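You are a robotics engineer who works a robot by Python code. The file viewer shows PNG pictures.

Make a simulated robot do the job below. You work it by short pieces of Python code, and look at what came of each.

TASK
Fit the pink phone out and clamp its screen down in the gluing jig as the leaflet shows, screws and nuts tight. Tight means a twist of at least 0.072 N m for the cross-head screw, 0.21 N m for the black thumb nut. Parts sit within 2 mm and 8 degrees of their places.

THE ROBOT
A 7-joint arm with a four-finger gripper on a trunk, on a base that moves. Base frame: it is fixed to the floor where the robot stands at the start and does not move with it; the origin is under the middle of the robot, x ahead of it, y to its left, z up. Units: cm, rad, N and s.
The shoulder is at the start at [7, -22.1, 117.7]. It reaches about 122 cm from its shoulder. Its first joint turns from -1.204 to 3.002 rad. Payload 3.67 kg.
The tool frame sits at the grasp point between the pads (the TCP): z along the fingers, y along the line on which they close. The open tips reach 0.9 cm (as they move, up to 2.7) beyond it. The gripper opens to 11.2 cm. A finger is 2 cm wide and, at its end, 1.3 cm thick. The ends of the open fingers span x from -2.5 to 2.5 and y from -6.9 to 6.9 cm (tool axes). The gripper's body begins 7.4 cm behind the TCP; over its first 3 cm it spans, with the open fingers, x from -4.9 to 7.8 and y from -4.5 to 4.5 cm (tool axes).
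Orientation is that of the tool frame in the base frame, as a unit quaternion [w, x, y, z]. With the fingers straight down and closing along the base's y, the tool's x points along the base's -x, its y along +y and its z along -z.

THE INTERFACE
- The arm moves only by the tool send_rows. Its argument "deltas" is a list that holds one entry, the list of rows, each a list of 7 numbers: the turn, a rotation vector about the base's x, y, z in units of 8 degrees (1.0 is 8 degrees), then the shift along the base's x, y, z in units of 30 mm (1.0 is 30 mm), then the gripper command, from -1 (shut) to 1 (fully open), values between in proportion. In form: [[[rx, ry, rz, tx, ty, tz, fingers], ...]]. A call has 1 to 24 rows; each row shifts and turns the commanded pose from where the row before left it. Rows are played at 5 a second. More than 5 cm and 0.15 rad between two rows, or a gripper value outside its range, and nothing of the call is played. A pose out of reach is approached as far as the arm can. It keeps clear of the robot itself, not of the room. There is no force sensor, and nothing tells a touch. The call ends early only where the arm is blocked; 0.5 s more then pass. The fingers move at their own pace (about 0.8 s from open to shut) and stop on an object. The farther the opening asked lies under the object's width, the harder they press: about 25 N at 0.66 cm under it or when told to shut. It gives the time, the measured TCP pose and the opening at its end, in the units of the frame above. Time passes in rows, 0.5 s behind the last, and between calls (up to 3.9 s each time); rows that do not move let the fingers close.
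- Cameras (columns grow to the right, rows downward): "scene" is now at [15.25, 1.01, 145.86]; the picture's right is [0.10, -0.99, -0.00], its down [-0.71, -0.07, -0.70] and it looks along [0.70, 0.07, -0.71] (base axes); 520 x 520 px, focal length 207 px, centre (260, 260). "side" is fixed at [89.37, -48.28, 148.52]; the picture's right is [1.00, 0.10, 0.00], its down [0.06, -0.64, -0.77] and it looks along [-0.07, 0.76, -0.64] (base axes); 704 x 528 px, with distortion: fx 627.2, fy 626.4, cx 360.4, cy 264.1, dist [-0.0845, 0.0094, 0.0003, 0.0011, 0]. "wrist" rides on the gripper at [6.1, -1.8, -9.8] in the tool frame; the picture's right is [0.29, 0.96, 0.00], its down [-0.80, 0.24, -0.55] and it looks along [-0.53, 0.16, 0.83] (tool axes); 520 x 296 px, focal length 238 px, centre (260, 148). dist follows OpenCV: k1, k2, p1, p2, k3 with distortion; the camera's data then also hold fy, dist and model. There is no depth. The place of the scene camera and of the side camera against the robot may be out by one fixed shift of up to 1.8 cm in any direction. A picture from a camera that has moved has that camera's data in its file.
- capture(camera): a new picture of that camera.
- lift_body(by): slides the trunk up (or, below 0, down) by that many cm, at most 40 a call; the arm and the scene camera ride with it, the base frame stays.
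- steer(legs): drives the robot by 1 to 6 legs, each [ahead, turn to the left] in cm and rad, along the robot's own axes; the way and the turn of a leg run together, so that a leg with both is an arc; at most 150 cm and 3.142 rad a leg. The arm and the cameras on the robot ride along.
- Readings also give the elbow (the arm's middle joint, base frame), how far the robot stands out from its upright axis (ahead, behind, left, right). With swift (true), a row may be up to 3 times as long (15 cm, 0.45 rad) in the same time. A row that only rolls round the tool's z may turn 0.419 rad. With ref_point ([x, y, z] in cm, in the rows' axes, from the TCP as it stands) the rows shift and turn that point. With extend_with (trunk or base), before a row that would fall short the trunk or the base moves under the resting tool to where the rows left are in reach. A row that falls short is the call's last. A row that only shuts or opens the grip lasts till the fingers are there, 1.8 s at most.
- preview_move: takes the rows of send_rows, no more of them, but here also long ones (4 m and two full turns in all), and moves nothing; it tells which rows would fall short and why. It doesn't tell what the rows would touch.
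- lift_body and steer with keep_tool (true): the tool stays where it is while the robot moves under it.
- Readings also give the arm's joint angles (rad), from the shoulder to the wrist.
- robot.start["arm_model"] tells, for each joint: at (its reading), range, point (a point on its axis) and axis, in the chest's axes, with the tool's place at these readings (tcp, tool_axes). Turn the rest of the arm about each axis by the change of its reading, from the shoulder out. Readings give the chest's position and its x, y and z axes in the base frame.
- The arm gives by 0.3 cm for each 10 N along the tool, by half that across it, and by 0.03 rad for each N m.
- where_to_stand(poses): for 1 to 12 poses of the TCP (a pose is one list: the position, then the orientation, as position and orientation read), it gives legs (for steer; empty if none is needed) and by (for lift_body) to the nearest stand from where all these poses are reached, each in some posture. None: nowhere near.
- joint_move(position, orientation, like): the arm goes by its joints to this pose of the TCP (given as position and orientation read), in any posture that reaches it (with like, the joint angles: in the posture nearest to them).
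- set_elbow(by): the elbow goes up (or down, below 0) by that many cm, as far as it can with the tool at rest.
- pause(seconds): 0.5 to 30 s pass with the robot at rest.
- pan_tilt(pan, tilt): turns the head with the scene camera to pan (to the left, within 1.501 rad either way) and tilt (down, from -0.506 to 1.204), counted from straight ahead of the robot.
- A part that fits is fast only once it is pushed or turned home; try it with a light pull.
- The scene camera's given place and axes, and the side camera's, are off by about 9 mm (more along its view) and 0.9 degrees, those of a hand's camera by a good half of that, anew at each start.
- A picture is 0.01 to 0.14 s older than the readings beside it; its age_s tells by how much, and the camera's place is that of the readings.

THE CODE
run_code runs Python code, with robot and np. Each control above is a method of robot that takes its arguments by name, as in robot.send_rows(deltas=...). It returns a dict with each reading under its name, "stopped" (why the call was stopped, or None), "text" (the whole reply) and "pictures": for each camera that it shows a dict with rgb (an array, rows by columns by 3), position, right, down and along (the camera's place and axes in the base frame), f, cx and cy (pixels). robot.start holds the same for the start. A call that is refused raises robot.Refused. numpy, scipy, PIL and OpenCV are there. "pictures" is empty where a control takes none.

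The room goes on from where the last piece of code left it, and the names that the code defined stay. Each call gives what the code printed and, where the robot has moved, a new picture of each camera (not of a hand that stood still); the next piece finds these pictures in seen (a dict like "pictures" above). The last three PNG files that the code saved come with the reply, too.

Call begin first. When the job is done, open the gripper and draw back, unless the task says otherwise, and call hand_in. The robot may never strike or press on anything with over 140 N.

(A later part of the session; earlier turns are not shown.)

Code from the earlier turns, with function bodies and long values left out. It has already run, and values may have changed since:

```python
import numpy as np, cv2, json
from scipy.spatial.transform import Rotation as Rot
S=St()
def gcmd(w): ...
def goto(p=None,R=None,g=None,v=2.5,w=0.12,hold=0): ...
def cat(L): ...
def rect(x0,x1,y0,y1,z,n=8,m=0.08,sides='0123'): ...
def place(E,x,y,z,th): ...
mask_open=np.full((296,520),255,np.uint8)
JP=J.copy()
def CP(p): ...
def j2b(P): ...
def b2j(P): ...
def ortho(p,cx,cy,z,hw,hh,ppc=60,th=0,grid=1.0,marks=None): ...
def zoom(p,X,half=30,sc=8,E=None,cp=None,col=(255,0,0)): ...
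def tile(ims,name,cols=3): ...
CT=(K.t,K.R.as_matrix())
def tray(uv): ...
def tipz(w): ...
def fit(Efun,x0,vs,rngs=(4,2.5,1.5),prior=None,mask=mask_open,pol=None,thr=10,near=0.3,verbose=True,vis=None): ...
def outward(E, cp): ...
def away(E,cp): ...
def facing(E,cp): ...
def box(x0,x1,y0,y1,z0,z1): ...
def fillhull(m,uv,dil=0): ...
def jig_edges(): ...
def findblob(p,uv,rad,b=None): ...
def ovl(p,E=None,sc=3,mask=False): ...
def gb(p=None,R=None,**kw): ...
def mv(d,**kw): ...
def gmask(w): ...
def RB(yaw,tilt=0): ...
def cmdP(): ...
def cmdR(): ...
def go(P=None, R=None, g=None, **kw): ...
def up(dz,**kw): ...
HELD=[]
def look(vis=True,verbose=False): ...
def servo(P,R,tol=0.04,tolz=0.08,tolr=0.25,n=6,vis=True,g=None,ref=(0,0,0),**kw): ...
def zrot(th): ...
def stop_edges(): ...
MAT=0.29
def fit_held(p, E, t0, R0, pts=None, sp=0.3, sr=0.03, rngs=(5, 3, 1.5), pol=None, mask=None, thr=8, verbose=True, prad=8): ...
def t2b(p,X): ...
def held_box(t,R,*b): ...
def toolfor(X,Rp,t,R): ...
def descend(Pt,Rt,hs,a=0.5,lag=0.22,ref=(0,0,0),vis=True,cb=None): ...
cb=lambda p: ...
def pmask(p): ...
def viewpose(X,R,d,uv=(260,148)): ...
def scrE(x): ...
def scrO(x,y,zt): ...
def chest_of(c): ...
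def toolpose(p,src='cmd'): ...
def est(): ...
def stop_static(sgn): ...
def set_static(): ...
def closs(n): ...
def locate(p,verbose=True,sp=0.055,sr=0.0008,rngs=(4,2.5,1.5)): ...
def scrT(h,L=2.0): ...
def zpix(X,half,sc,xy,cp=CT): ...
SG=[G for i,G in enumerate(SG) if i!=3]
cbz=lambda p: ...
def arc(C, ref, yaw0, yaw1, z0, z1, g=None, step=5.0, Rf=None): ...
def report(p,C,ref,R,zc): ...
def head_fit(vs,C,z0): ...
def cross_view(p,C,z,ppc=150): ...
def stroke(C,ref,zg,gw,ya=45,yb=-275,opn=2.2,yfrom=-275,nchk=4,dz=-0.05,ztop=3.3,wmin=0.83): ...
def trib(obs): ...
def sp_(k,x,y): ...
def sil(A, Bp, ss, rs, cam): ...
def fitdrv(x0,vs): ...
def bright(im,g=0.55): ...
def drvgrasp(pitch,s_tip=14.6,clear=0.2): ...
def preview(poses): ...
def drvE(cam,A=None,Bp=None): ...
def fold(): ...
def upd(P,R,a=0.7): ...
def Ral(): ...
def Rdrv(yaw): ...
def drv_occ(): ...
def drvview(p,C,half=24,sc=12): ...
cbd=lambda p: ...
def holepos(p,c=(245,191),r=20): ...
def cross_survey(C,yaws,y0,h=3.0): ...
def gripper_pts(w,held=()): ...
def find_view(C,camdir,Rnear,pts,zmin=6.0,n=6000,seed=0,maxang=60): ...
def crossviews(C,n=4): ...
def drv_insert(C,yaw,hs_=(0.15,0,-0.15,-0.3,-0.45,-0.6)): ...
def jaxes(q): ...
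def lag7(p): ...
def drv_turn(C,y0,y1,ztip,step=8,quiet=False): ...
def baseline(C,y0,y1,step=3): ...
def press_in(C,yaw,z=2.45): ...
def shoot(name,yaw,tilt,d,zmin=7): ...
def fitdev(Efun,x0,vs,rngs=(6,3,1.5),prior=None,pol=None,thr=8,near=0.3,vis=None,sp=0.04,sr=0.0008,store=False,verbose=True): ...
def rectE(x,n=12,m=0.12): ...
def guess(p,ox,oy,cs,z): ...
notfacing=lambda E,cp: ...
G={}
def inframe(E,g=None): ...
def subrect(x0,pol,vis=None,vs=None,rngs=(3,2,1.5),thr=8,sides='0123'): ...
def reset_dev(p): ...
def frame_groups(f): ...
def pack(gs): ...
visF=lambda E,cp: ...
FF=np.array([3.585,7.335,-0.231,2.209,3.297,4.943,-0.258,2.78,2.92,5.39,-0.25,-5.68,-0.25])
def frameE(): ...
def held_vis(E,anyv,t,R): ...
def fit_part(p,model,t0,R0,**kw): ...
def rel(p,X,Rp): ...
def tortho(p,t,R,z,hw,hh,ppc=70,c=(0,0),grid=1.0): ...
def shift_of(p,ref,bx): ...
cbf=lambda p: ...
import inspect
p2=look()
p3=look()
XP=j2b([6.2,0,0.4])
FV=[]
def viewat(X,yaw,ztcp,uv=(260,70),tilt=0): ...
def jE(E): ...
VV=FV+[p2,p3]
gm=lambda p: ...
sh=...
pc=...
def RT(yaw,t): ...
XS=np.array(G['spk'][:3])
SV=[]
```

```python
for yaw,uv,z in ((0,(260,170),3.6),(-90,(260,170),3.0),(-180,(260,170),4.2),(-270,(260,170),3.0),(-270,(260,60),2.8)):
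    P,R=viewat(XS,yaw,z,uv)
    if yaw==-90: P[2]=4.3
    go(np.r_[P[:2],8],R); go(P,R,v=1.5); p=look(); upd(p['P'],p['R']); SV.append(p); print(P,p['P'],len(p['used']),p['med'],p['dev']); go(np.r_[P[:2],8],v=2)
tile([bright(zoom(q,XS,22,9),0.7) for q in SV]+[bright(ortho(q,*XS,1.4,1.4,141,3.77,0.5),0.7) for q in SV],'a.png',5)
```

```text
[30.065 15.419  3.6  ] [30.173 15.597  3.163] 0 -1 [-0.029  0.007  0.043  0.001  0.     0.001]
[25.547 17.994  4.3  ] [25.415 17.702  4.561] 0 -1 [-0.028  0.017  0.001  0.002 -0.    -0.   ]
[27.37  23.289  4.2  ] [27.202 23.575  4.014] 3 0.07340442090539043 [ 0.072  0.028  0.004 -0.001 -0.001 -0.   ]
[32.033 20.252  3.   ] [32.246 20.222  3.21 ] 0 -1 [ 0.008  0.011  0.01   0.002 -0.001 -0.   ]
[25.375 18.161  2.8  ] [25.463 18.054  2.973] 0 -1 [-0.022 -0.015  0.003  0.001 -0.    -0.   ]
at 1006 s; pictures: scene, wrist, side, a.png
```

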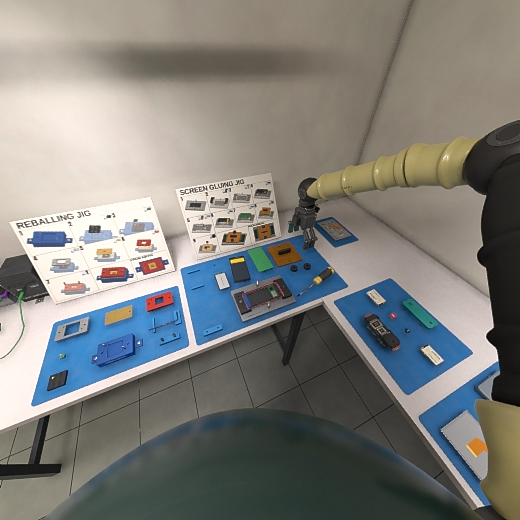

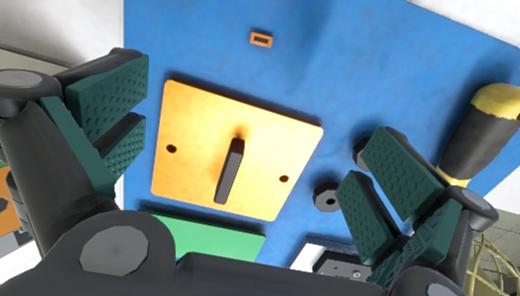

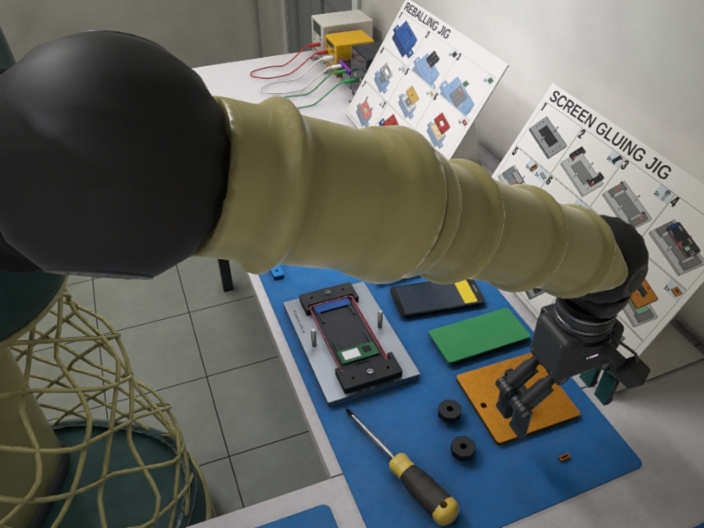

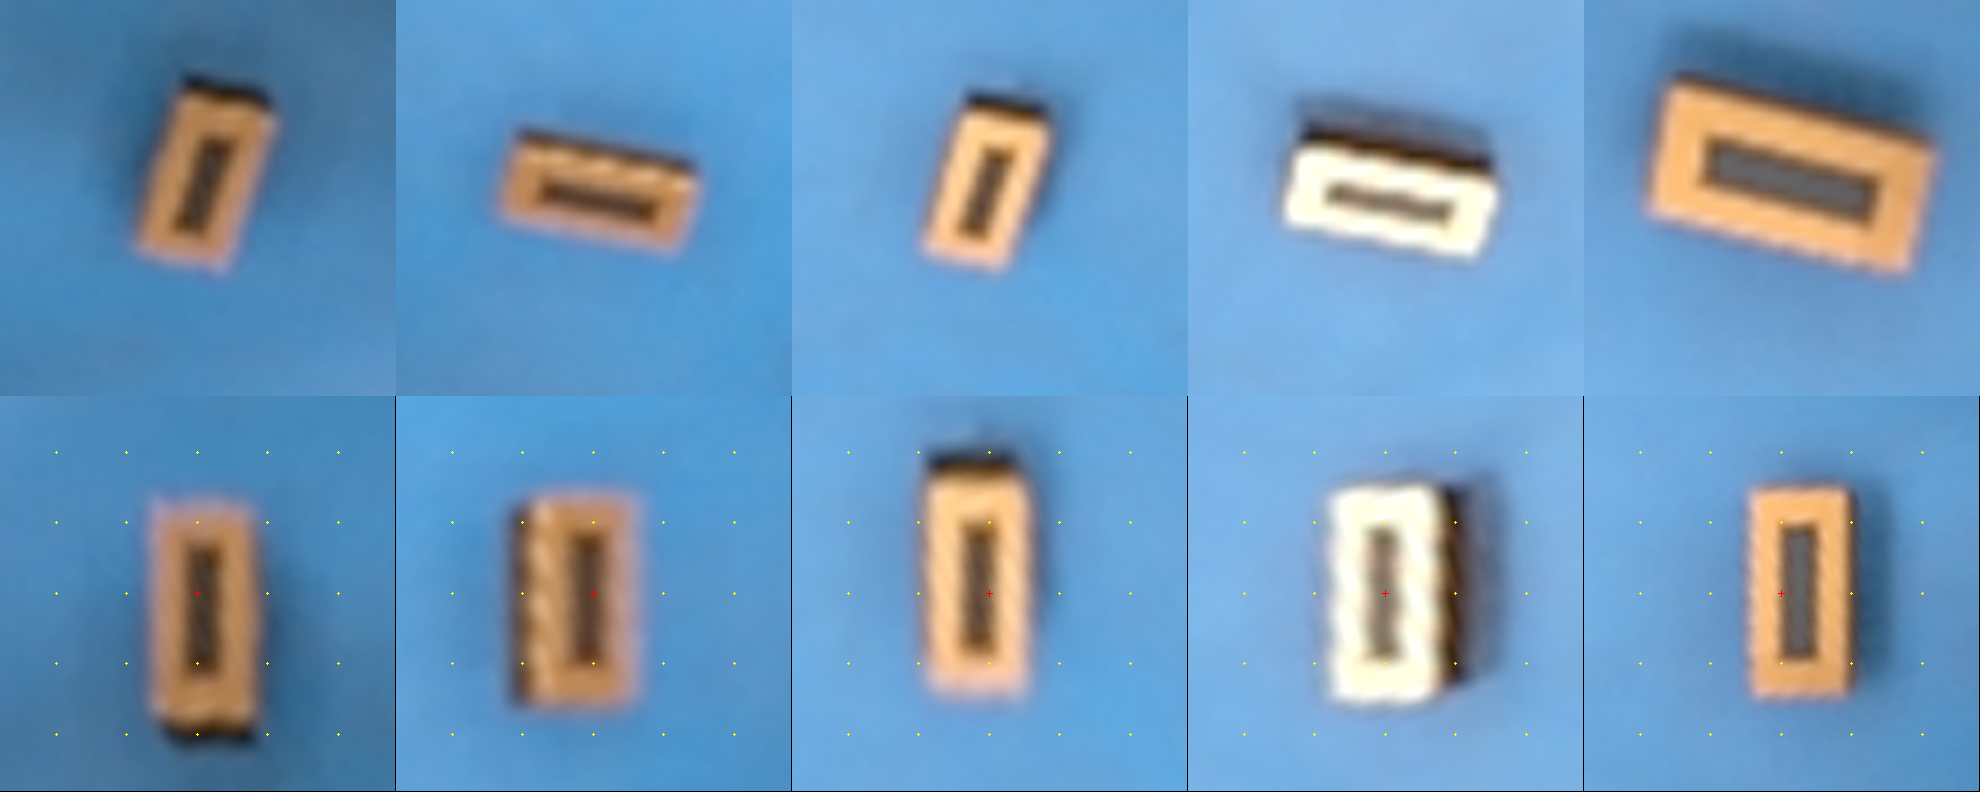

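```python
def spkE(x): return place(rect(-x[4],x[4],-x[5],x[5],0,5,0.2),*x[:4])
sl=fitdev(spkE,[28.79,19.1,0.68,3.77,0.125,0.48],SV,rngs=(2.5,1.5,1.2),pol=[.8,.5,.2],sp=0.04)
so=fitdev(lambda x:spkE(np.r_[x[0],x[1],x[2],x[3],x[4],x[5]]),[*sl[:4],0.36,0.74],SV,rngs=(2.5,1.5,1.2),pol=[-.9,-.3,.3],sp=0.04)
print(sl,so)
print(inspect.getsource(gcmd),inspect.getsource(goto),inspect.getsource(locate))
```

```text
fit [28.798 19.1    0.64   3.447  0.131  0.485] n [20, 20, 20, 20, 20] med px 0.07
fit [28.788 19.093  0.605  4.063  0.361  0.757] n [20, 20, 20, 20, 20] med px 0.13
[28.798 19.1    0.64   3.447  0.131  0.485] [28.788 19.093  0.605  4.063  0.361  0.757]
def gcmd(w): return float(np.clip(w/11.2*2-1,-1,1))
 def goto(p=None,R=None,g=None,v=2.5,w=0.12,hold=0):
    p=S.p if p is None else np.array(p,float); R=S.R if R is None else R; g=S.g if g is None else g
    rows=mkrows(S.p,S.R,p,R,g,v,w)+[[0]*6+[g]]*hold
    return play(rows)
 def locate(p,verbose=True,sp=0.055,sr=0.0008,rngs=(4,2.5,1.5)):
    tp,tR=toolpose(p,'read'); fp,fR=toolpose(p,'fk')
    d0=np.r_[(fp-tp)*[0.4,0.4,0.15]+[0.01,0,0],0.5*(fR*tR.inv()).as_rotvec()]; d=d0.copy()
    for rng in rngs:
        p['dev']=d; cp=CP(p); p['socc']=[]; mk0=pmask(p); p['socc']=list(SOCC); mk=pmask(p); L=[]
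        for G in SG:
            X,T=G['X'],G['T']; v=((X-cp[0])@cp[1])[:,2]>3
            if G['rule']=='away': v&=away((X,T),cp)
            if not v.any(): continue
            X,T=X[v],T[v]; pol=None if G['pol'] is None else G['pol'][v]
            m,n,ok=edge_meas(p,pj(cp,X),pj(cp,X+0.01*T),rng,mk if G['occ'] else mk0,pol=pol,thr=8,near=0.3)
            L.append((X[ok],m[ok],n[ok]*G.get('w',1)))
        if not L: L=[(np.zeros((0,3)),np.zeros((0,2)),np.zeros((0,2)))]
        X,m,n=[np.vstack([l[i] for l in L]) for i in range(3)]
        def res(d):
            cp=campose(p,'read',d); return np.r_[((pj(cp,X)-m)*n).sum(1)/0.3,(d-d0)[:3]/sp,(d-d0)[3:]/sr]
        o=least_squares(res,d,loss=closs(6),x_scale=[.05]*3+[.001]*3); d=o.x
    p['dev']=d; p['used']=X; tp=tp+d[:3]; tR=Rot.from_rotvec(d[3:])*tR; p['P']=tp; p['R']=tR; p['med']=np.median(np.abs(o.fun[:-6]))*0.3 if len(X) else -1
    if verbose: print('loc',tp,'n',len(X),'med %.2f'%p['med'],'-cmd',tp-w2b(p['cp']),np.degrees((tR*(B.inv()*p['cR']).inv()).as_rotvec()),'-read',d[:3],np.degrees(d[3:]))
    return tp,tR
at 1006 s; pictures: none, as the robot has not moved
```

```python
G['spk']=np.array([28.795,19.097,0.63,3.7,0.36,0.745])
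def spk_model():
    return pack([(rect(-0.131,0.131,-0.485,0.485,0,5,0.2),[.8,.5,.2],'any'),(rect(-0.361,0.361,-0.757,0.757,0,5,0.2),[-.9,-.3,.3],'away')])
SM=spk_model()
def track(p,M,x0,z,rngs=(4,2,1.3),verbose=True,prior=(1,1,10)):
    E,pol,anyv=M; cp=CP(p); v=anyv|away(place(E,x0[0],x0[1],z,x0[2]),cp); E=(E[0][v],E[1][v])
    return fit(lambda x:place(E,x[0],x[1],z,x[2]),x0,[p],rngs=rngs,mask=gm,pol=pol[v],prior=prior,verbose=verbose)
CORN=np.array([2.5,0,2.62]); RS=RT(-270+3.7,15)
def spk_target(xs,h):
    return np.r_[xs[:2],MAT+h]+zrot(xs[2]).apply([0.36,0,0])-RS.apply(CORN)
xs=G['spk'][[0,1,3]].copy()
P=spk_target(xs,1.2); go(np.r_[P[:2],7],RS,g=2.5); p=servo(P,RS,tol=0.08,tolz=0.08,n=4,ref=CORN)
xs=track(p,SM,xs,0.63); print(xs)
tile([ovl(p,place(SM[0],xs[0],xs[1],0.63,xs[2])[0],3)],'a.png',1)
```

```text
servo 3 no P [27.405 18.951  4.667] e [-0.016 -0.064 -0.001] er [ 0.027  0.008 -0.305] n 0 grip 2.51
fit [28.776 19.079  3.702] n [30] med px 0.13
[28.776 19.079  3.702]
at 1009 s; pictures: scene, wrist, side, a.png
```

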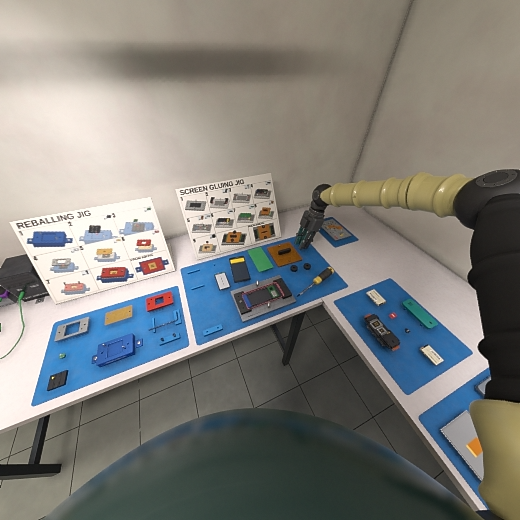

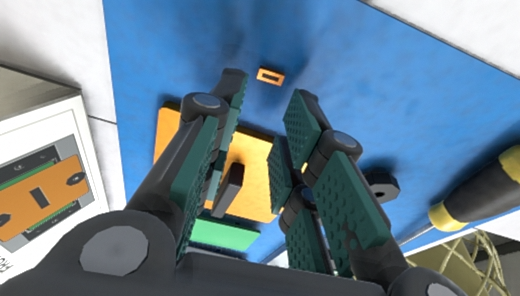

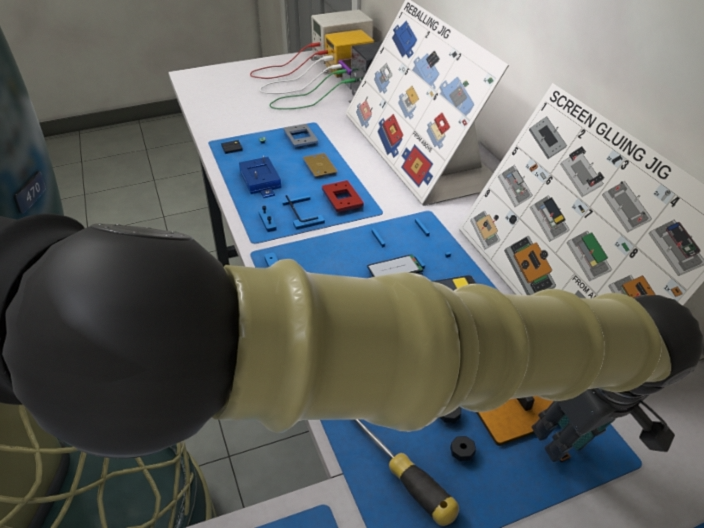

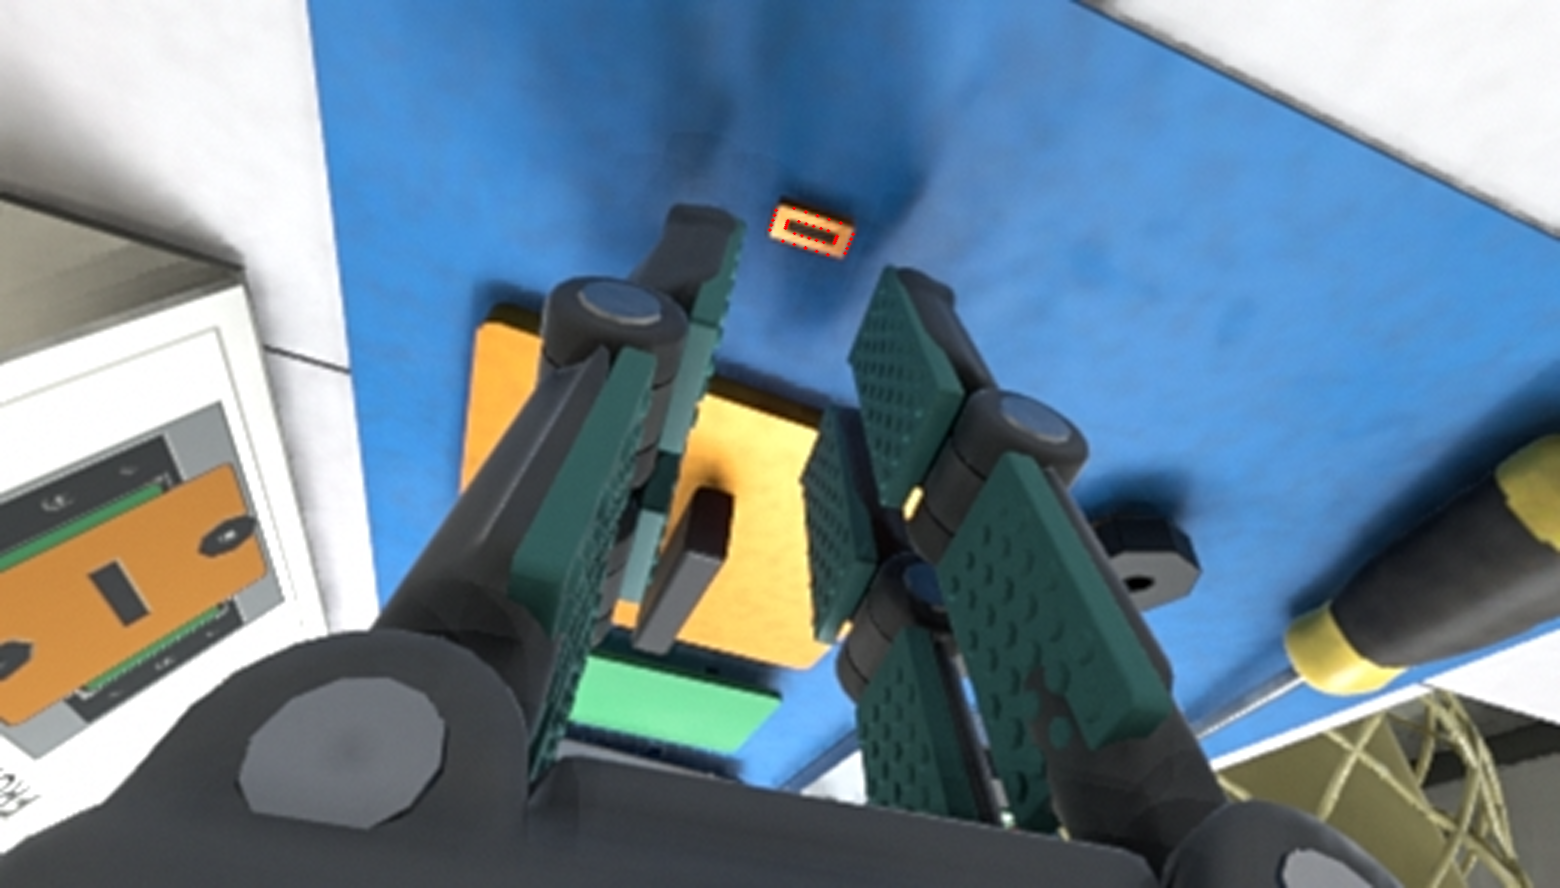

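```python
ims=[]
def tipov(p,half=40,sc=6):
    w=p['grip']/2; return zoom(p,[2.3,0,2.6],half,sc,np.array([[x,s*w,z] for s in(-1,1) for x,z in ((2.5,2.62),(2.5,2.0),(1.5,2.62),(0.5,2.62))]),CT)
ims.append(tipov(p))
for h in (0.6,0.3,0.15,0.05,-0.05,-0.15):
    P=spk_target(G['spk'][[0,1,3]],h); go(P,RS,v=0.6); p=look(); xs=track(p,SM,xs,0.63,verbose=False)
    c=t2b(p,CORN); e=c-(spk_target(xs,h)+RS.apply(CORN)); print('h',h,'e',e,'xs',xs,'er',np.degrees((p['R']*RS.inv()).as_rotvec()))
    if h>0.1: S.off[:2]+=0.7*e[:2]
    ims.append(tipov(p))
    if e[2]>0.15: break
tile(ims,'a.png',4)
```

```text
h 0.6 e [ 0.133 -0.04   0.064] xs [28.785 19.137  3.672] er [ 0.044  0.035 -0.378]
h 0.3 e [ 0.031 -0.086 -0.002] xs [28.681 19.139  3.792] er [ 0.004  0.015 -0.326]
h 0.15 e [-0.002  0.067  0.004] xs [28.766 19.191  3.682] er [ 0.028  0.103 -0.388]
h 0.05 e [ 0.006 -0.023  0.023] xs [28.763 19.109  3.709] er [ 0.026  0.016 -0.326]
h -0.05 e [ 0.017 -0.033  0.123] xs [28.758 19.117  3.696] er [ 0.026  0.016 -0.326]
h -0.15 e [ 0.018 -0.032  0.223] xs [28.761 19.114  3.568] er [ 0.026  0.016 -0.326]
at 1012 s; pictures: scene, wrist, side, a.png
```

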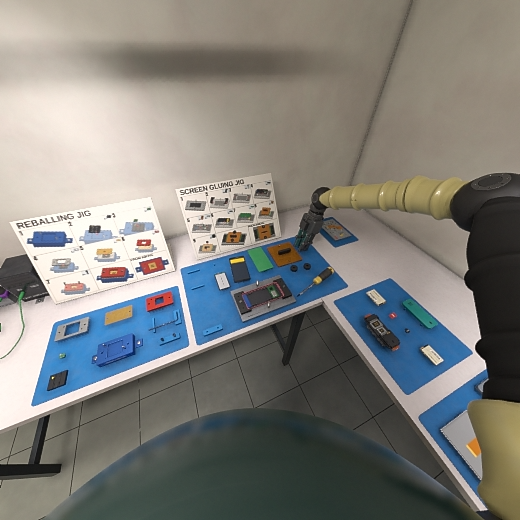

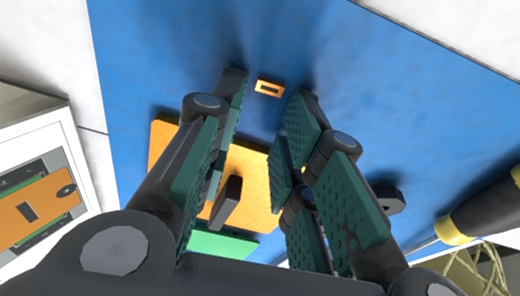

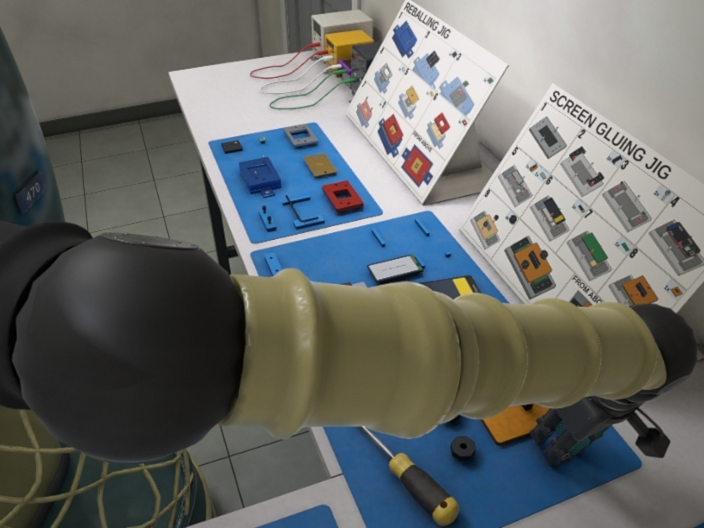

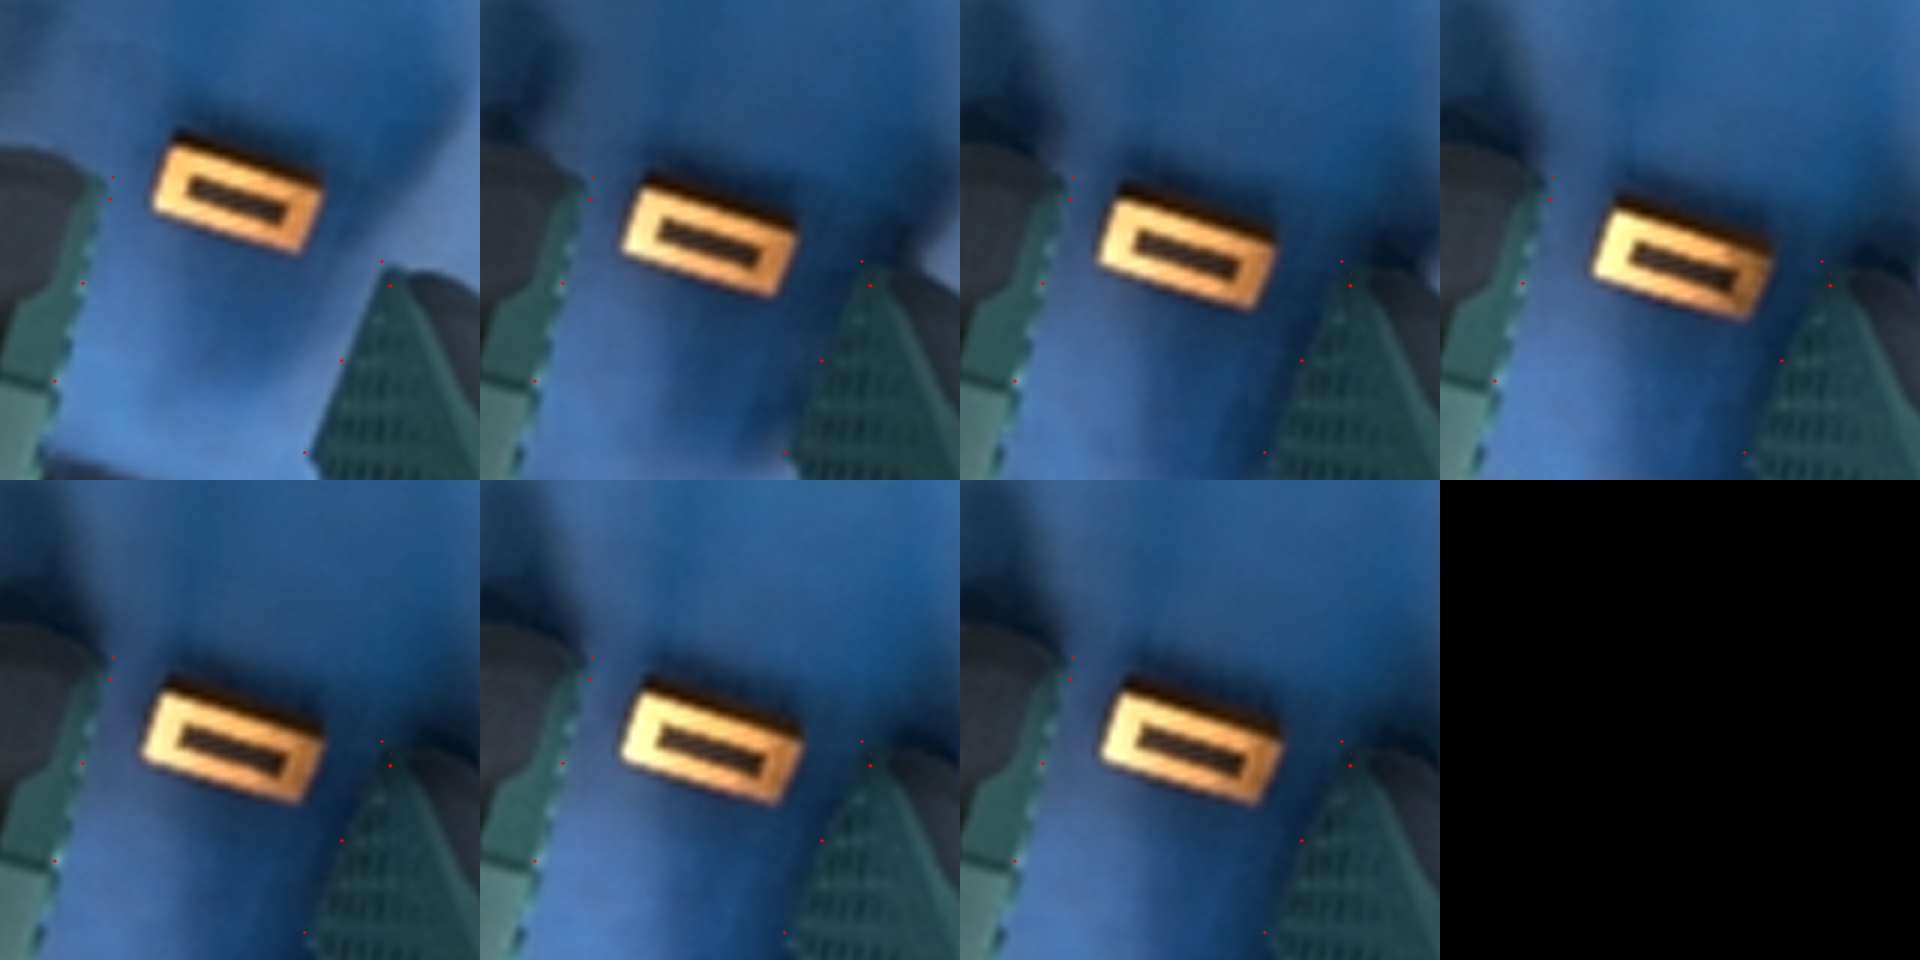

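```python
ims=[]
P=spk_target(G['spk'][[0,1,3]],0.1); go(P,RS,v=0.6); p=look(); xs=track(p,SM,xs,0.63,verbose=False)
e=t2b(p,CORN)-(spk_target(xs,0.1)+RS.apply(CORN)); print('e',e); ims.append(tipov(p,25,9))
go(g=1.2,hold=3); p=look(); xs=track(p,SM,xs,0.63); print(p['grip'],t2b(p,CORN)); ims.append(tipov(p,25,9))
ht,hR=rel(p,[xs[0],xs[1],0.63],zrot(xs[2])); print(ht,hR.as_euler('xyz',degrees=True))
pref=p
up(0.6,v=0.4); p=look(); print(p['grip'],t2b(p,CORN)); ims.append(tipov(p,25,9))
up(1.5,v=0.8); p=look(); print(p['grip'],t2b(p,CORN)); ims.append(tipov(p,25,9))
tile(ims,'a.png',4)
```

```text
e [-0.097 -0.019 -0.078]
fit [28.657 19.079  1.512] n [23] med px 0.06
1.5 [29.044 19.104  0.292]
[2.038 0.002 2.394] [-179.508   15.017    1.923]
1.5 [29.052 19.078  0.887]
1.5 [28.958 19.145  2.445]
at 1015 s; pictures: scene, wrist, side, a.png
```

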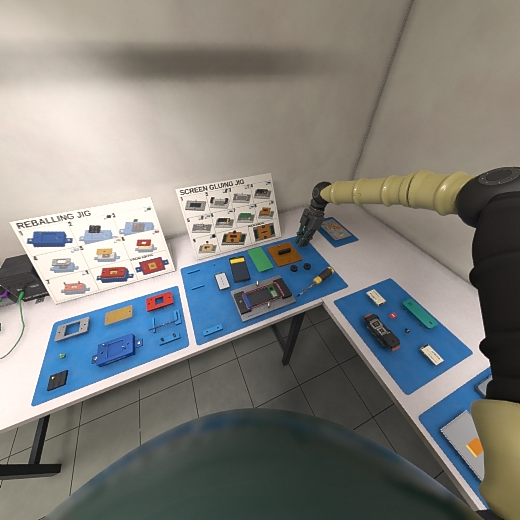

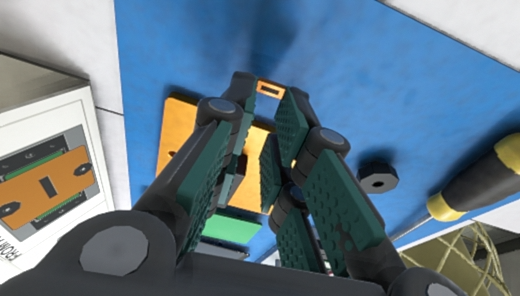

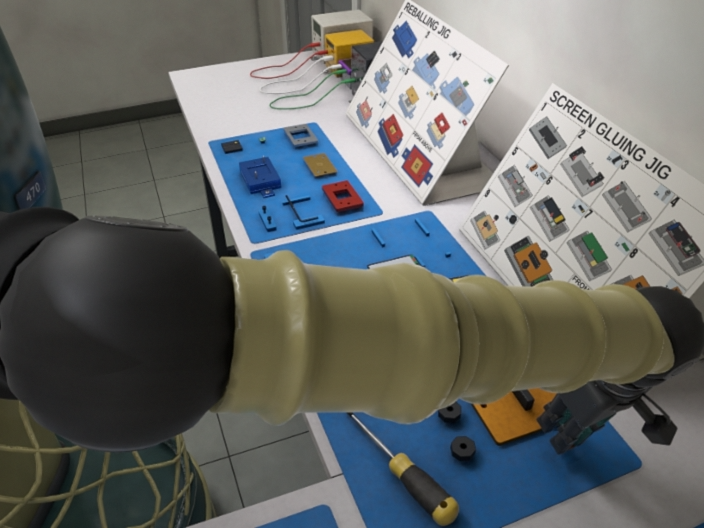

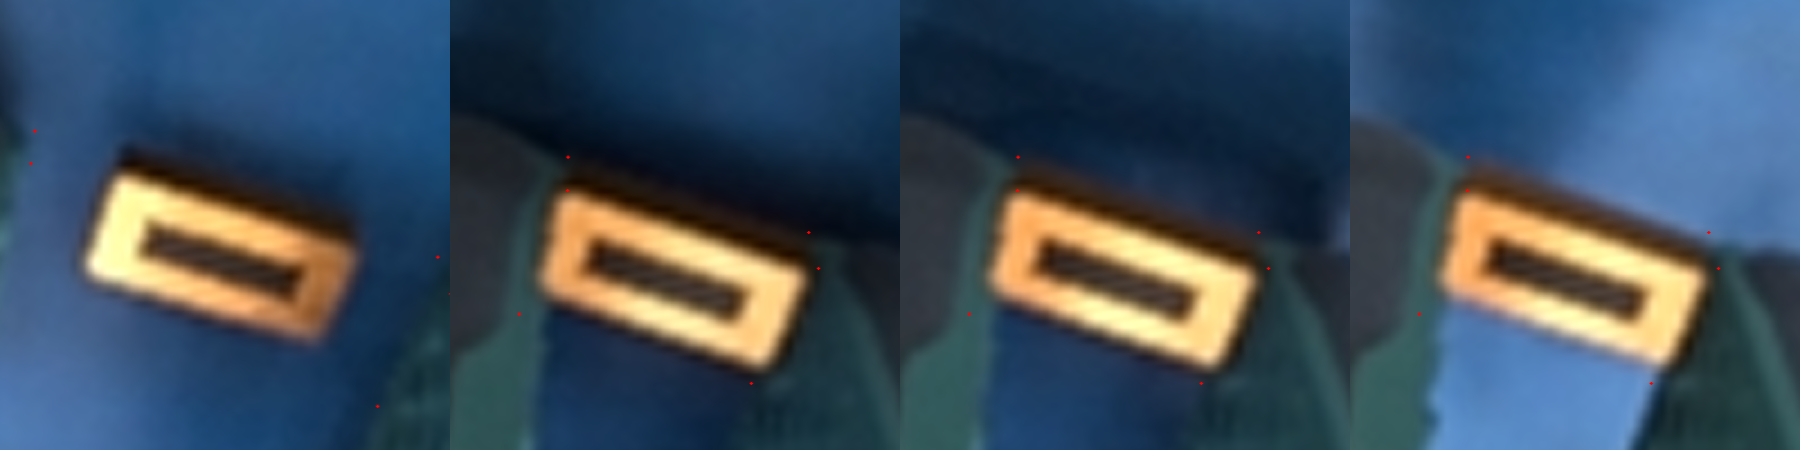

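```python
t1,R1=fit_part(p,SM,ht,hR,sp=0.03,sr=0.02,rngs=(2,1.3),mask=np.full((296,520),255,np.uint8))
print(t1,R1.as_euler('xyz',degrees=True))
HELD[:]=[held_box(ht,hR,-0.5,0.5,-0.9,0.9,-0.4,0.05)]
E=jE(rect(sh[0],sh[1],sh[2],sh[3],sh[4],6,0.15))
SG.append(dict(X=E[0],T=E[1],pol=np.tile([-.6,-.5,-.6],(len(E[0]),1)),rule='any',occ=False))
XK=j2b([6.315,-0.02,0.63]); RK=zrot(JP[3])
Pt,Rt=toolfor(XK,RK,ht,hR); print(Pt,(Rt*RT(-270,15).inv()).as_rotvec(degrees=True))
go(np.r_[cmdP()[:2],10],v=2); go(np.r_[Pt[:2],10],Rt,v=2.5); p=look(); upd(p['P'],p['R'])
p=servo(Pt+[0,0,2.0],Rt,tol=0.06,n=4,ref=ht,v=1.5)
POCK=cat([rect(5.89,6.74,-0.84,0.8,0.47,6,0.05)])
tile([ovl(p,p['used'],3),bright(zoom(p,XK,40,10,jE(POCK)[0]))],'a.png',1)
```

```text
held t [2.043 0.002 2.388] dt [ 0.004  0.    -0.006] dr [-0.675  0.538 -0.008] n 30 0 med 0.10
[2.043 0.002 2.388] [179.811  15.576   1.735]
[4.568 1.094 4.958] [0.006 0.025 1.576]
servo 3 no P [4.574 1.117 6.993] e [0.018 0.023 0.041] er [-0.064 -0.254  0.119] n 67 grip 1.5
at 1022 s; pictures: scene, wrist, side, a.png
```

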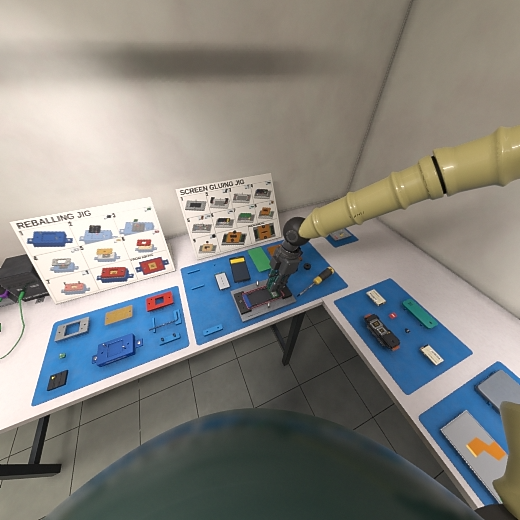

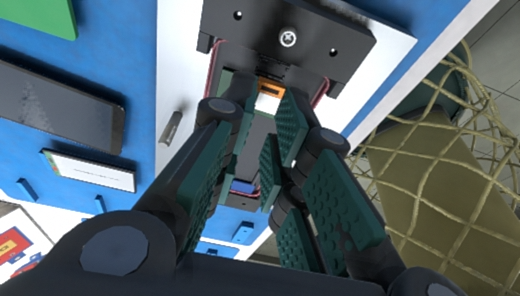

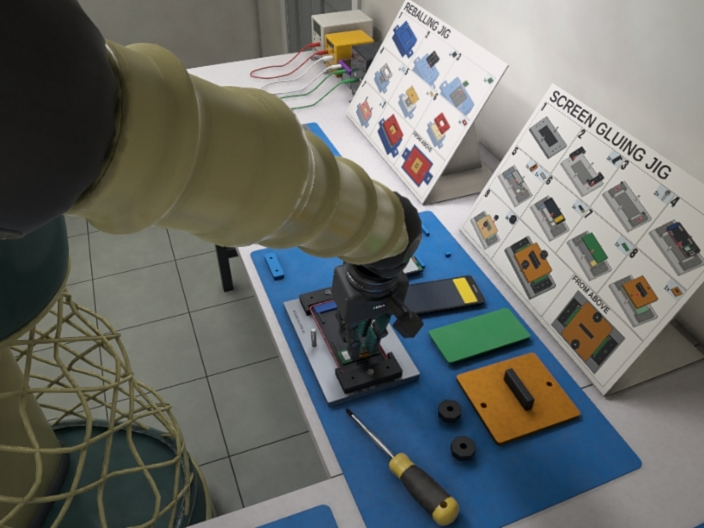

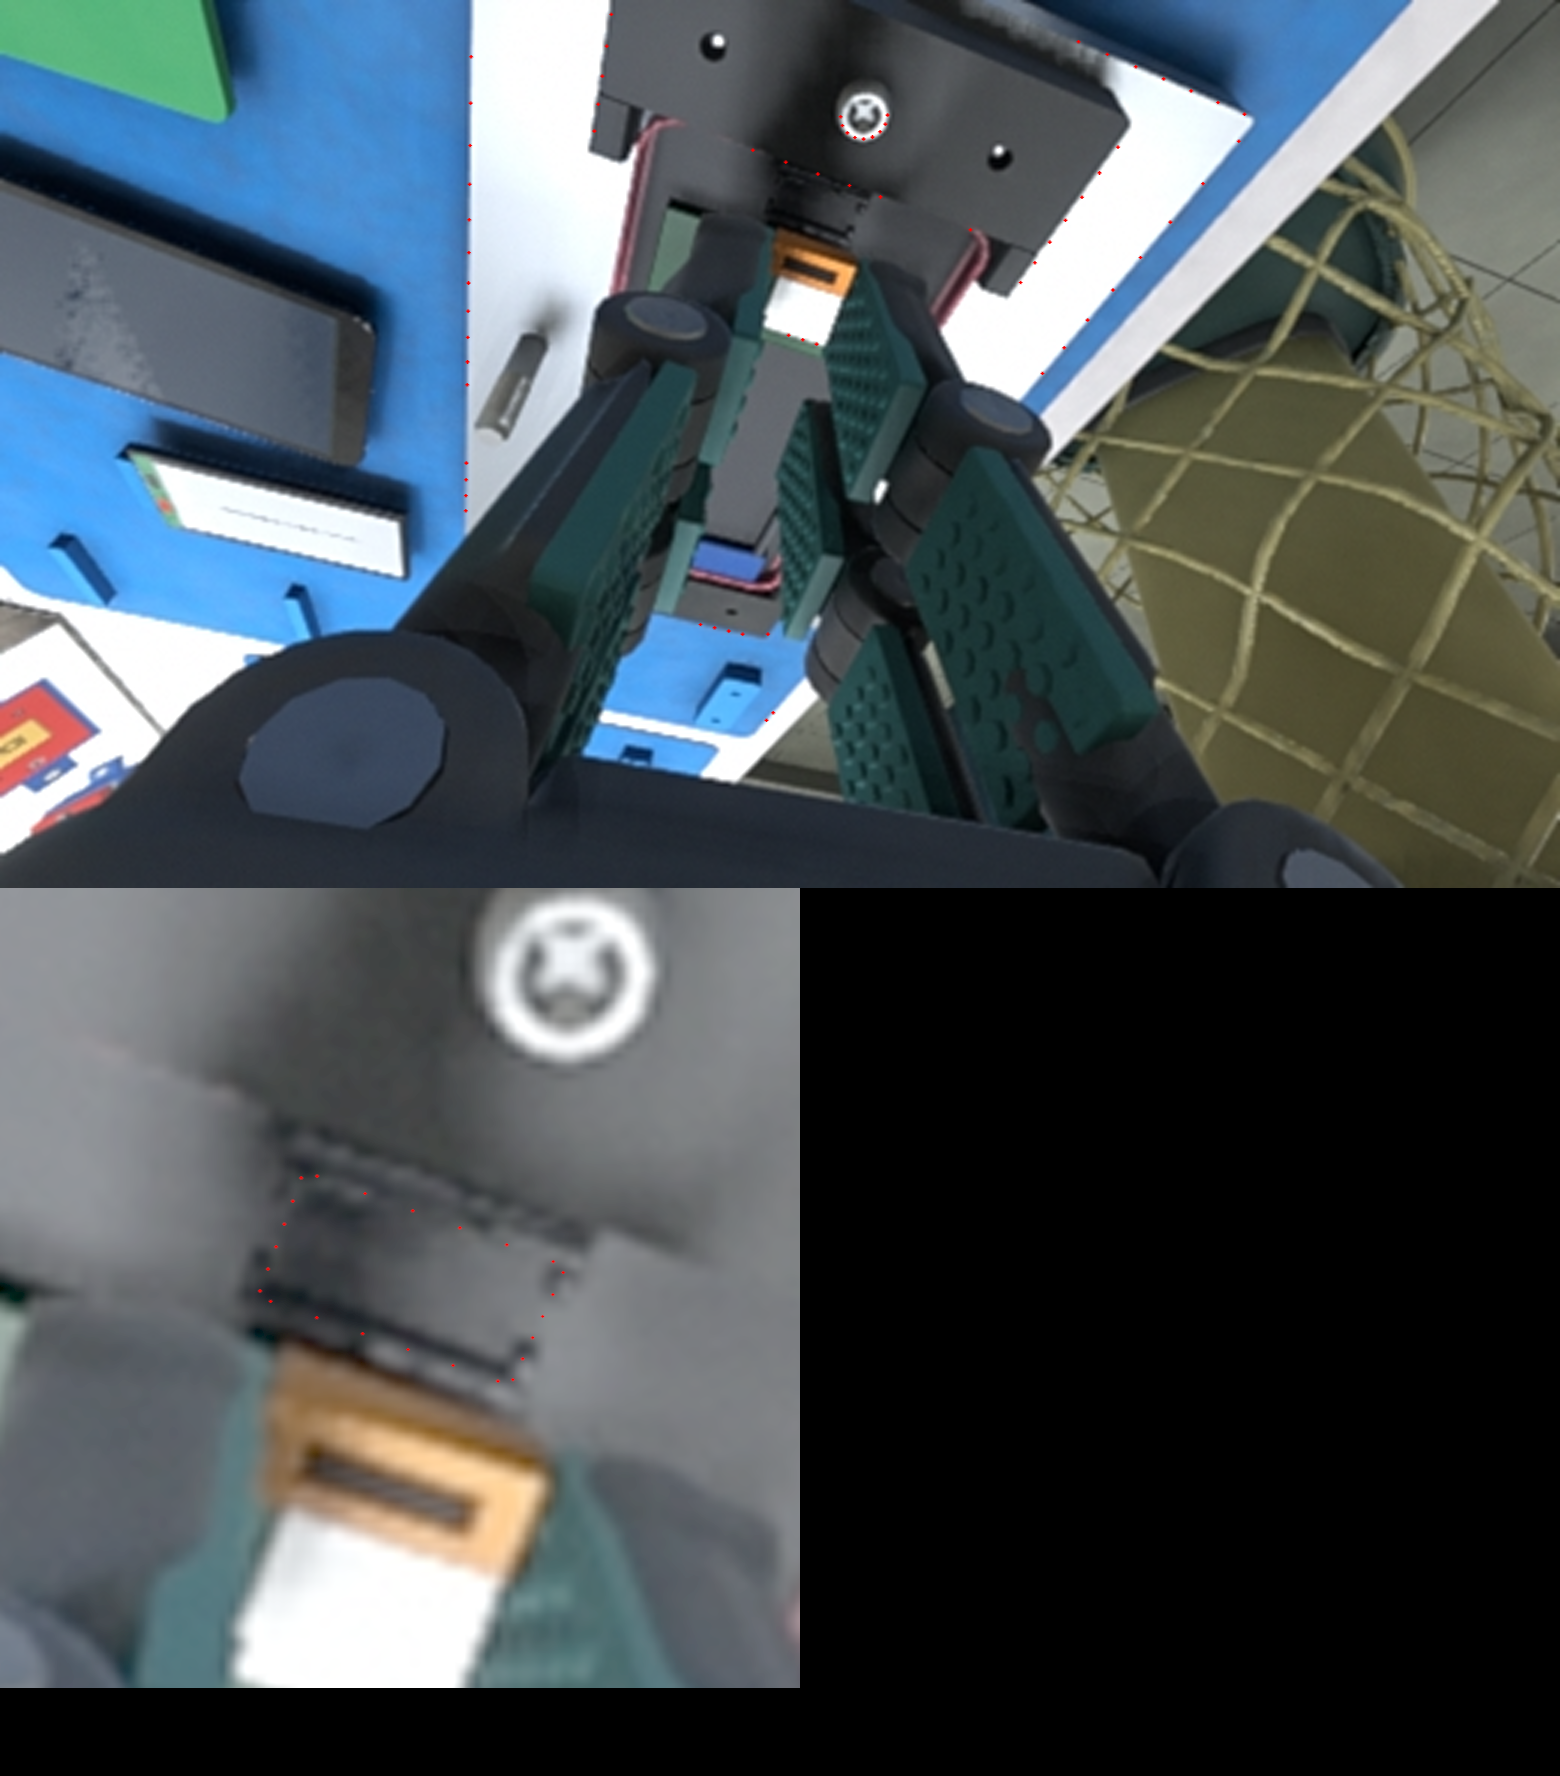

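```python
Pt,Rt=toolfor(XK,zrot(JP[3]-0.6),ht,hR)
ims=[]
def cbs(p):
    X=b2j(t2b(p,ht)); print('    spk top in jig',X,'shift',shift_of(p,pref,(256,78,286,100))); ims.append(bright(zoom(p,[2.1,0,2.5],24,10,None,CT)))
p=servo(Pt+[0,0,0.5],Rt,tol=0.025,tolz=0.06,tolr=0.4,n=8,ref=ht,v=0.8); cbs(p)
p=servo(Pt+[0,0,0.28],Rt,tol=0.025,tolz=0.05,tolr=0.4,n=8,ref=ht,v=0.5); cbs(p)
tile(ims,'a.png',4)
```

```text
servo 2 OK P [4.583 1.11  5.408] e [ 0.02   0.003 -0.047] er [-0.058 -0.108  0.138] n 70 grip 1.5
    spk top in jig [ 6.335 -0.017  1.083] shift (array([0.25, 0.  ]), 0.89)
servo 4 OK P [4.562 1.115 5.267] e [-0.001  0.007  0.032] er [-0.106 -0.106  0.228] n 70 grip 1.5
    spk top in jig [ 6.314 -0.013  0.942] shift (array([0.25, 0.  ]), 0.89)
at 1026 s; pictures: scene, wrist, side, a.png
```

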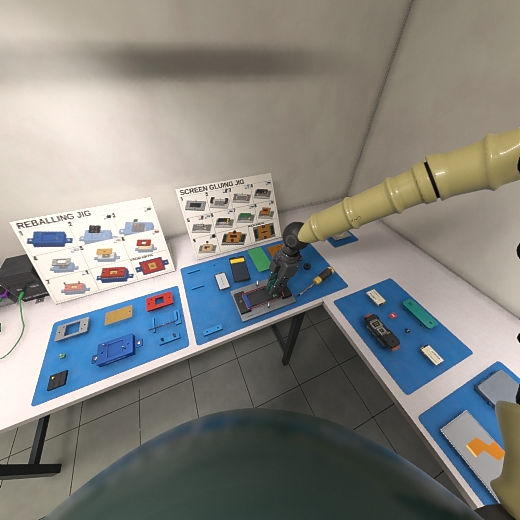

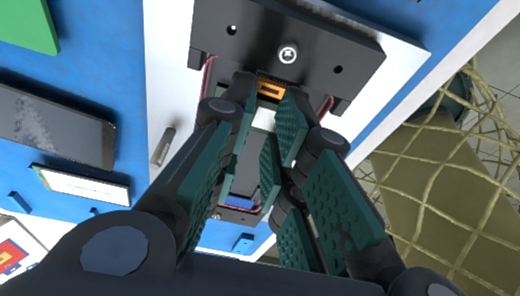

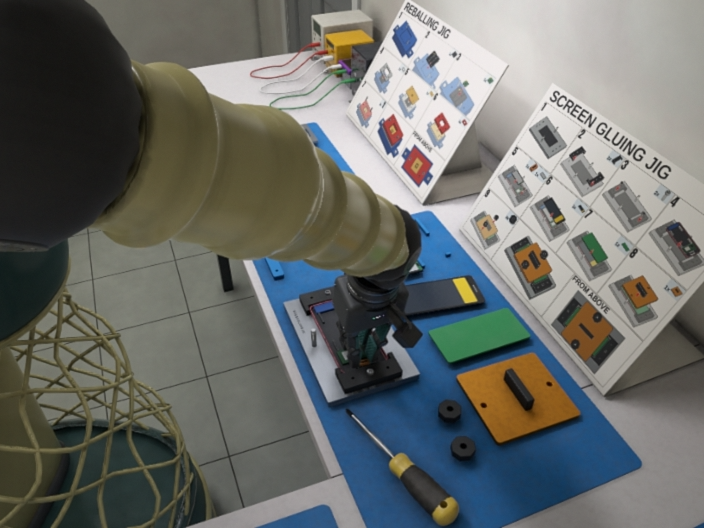

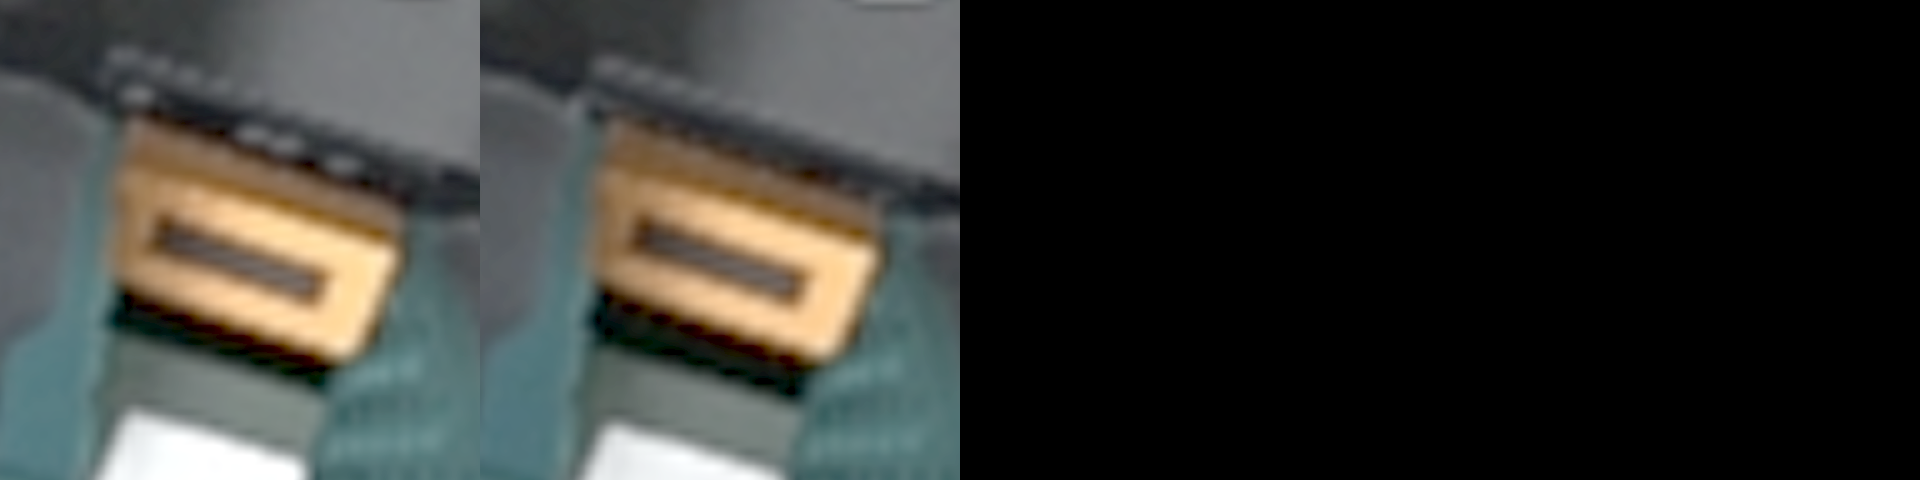

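```python
ims=[]
p=descend(Pt,Rt,[0.18,0.11,0.04,-0.03,-0.1],ref=ht,cb=cbs,a=0.4,lag=0.1)
tile(ims,'a.png',4)
```

```text
h 0.18 e [0.015 0.023 0.048] er [-0.231 -0.149  0.251] n 68 g 1.5
    spk top in jig [6.33  0.003 0.858] shift (array([0.25, 0.  ]), 0.88)
h 0.11 e [-0.03   0.045  0.114] er [-0.187 -0.124  0.223] n 68 g 1.5
    spk top in jig [6.285 0.025 0.854] shift (array([0.25, 0.  ]), 0.72)
lag
at 1027 s; pictures: scene, wrist, side, a.png
```

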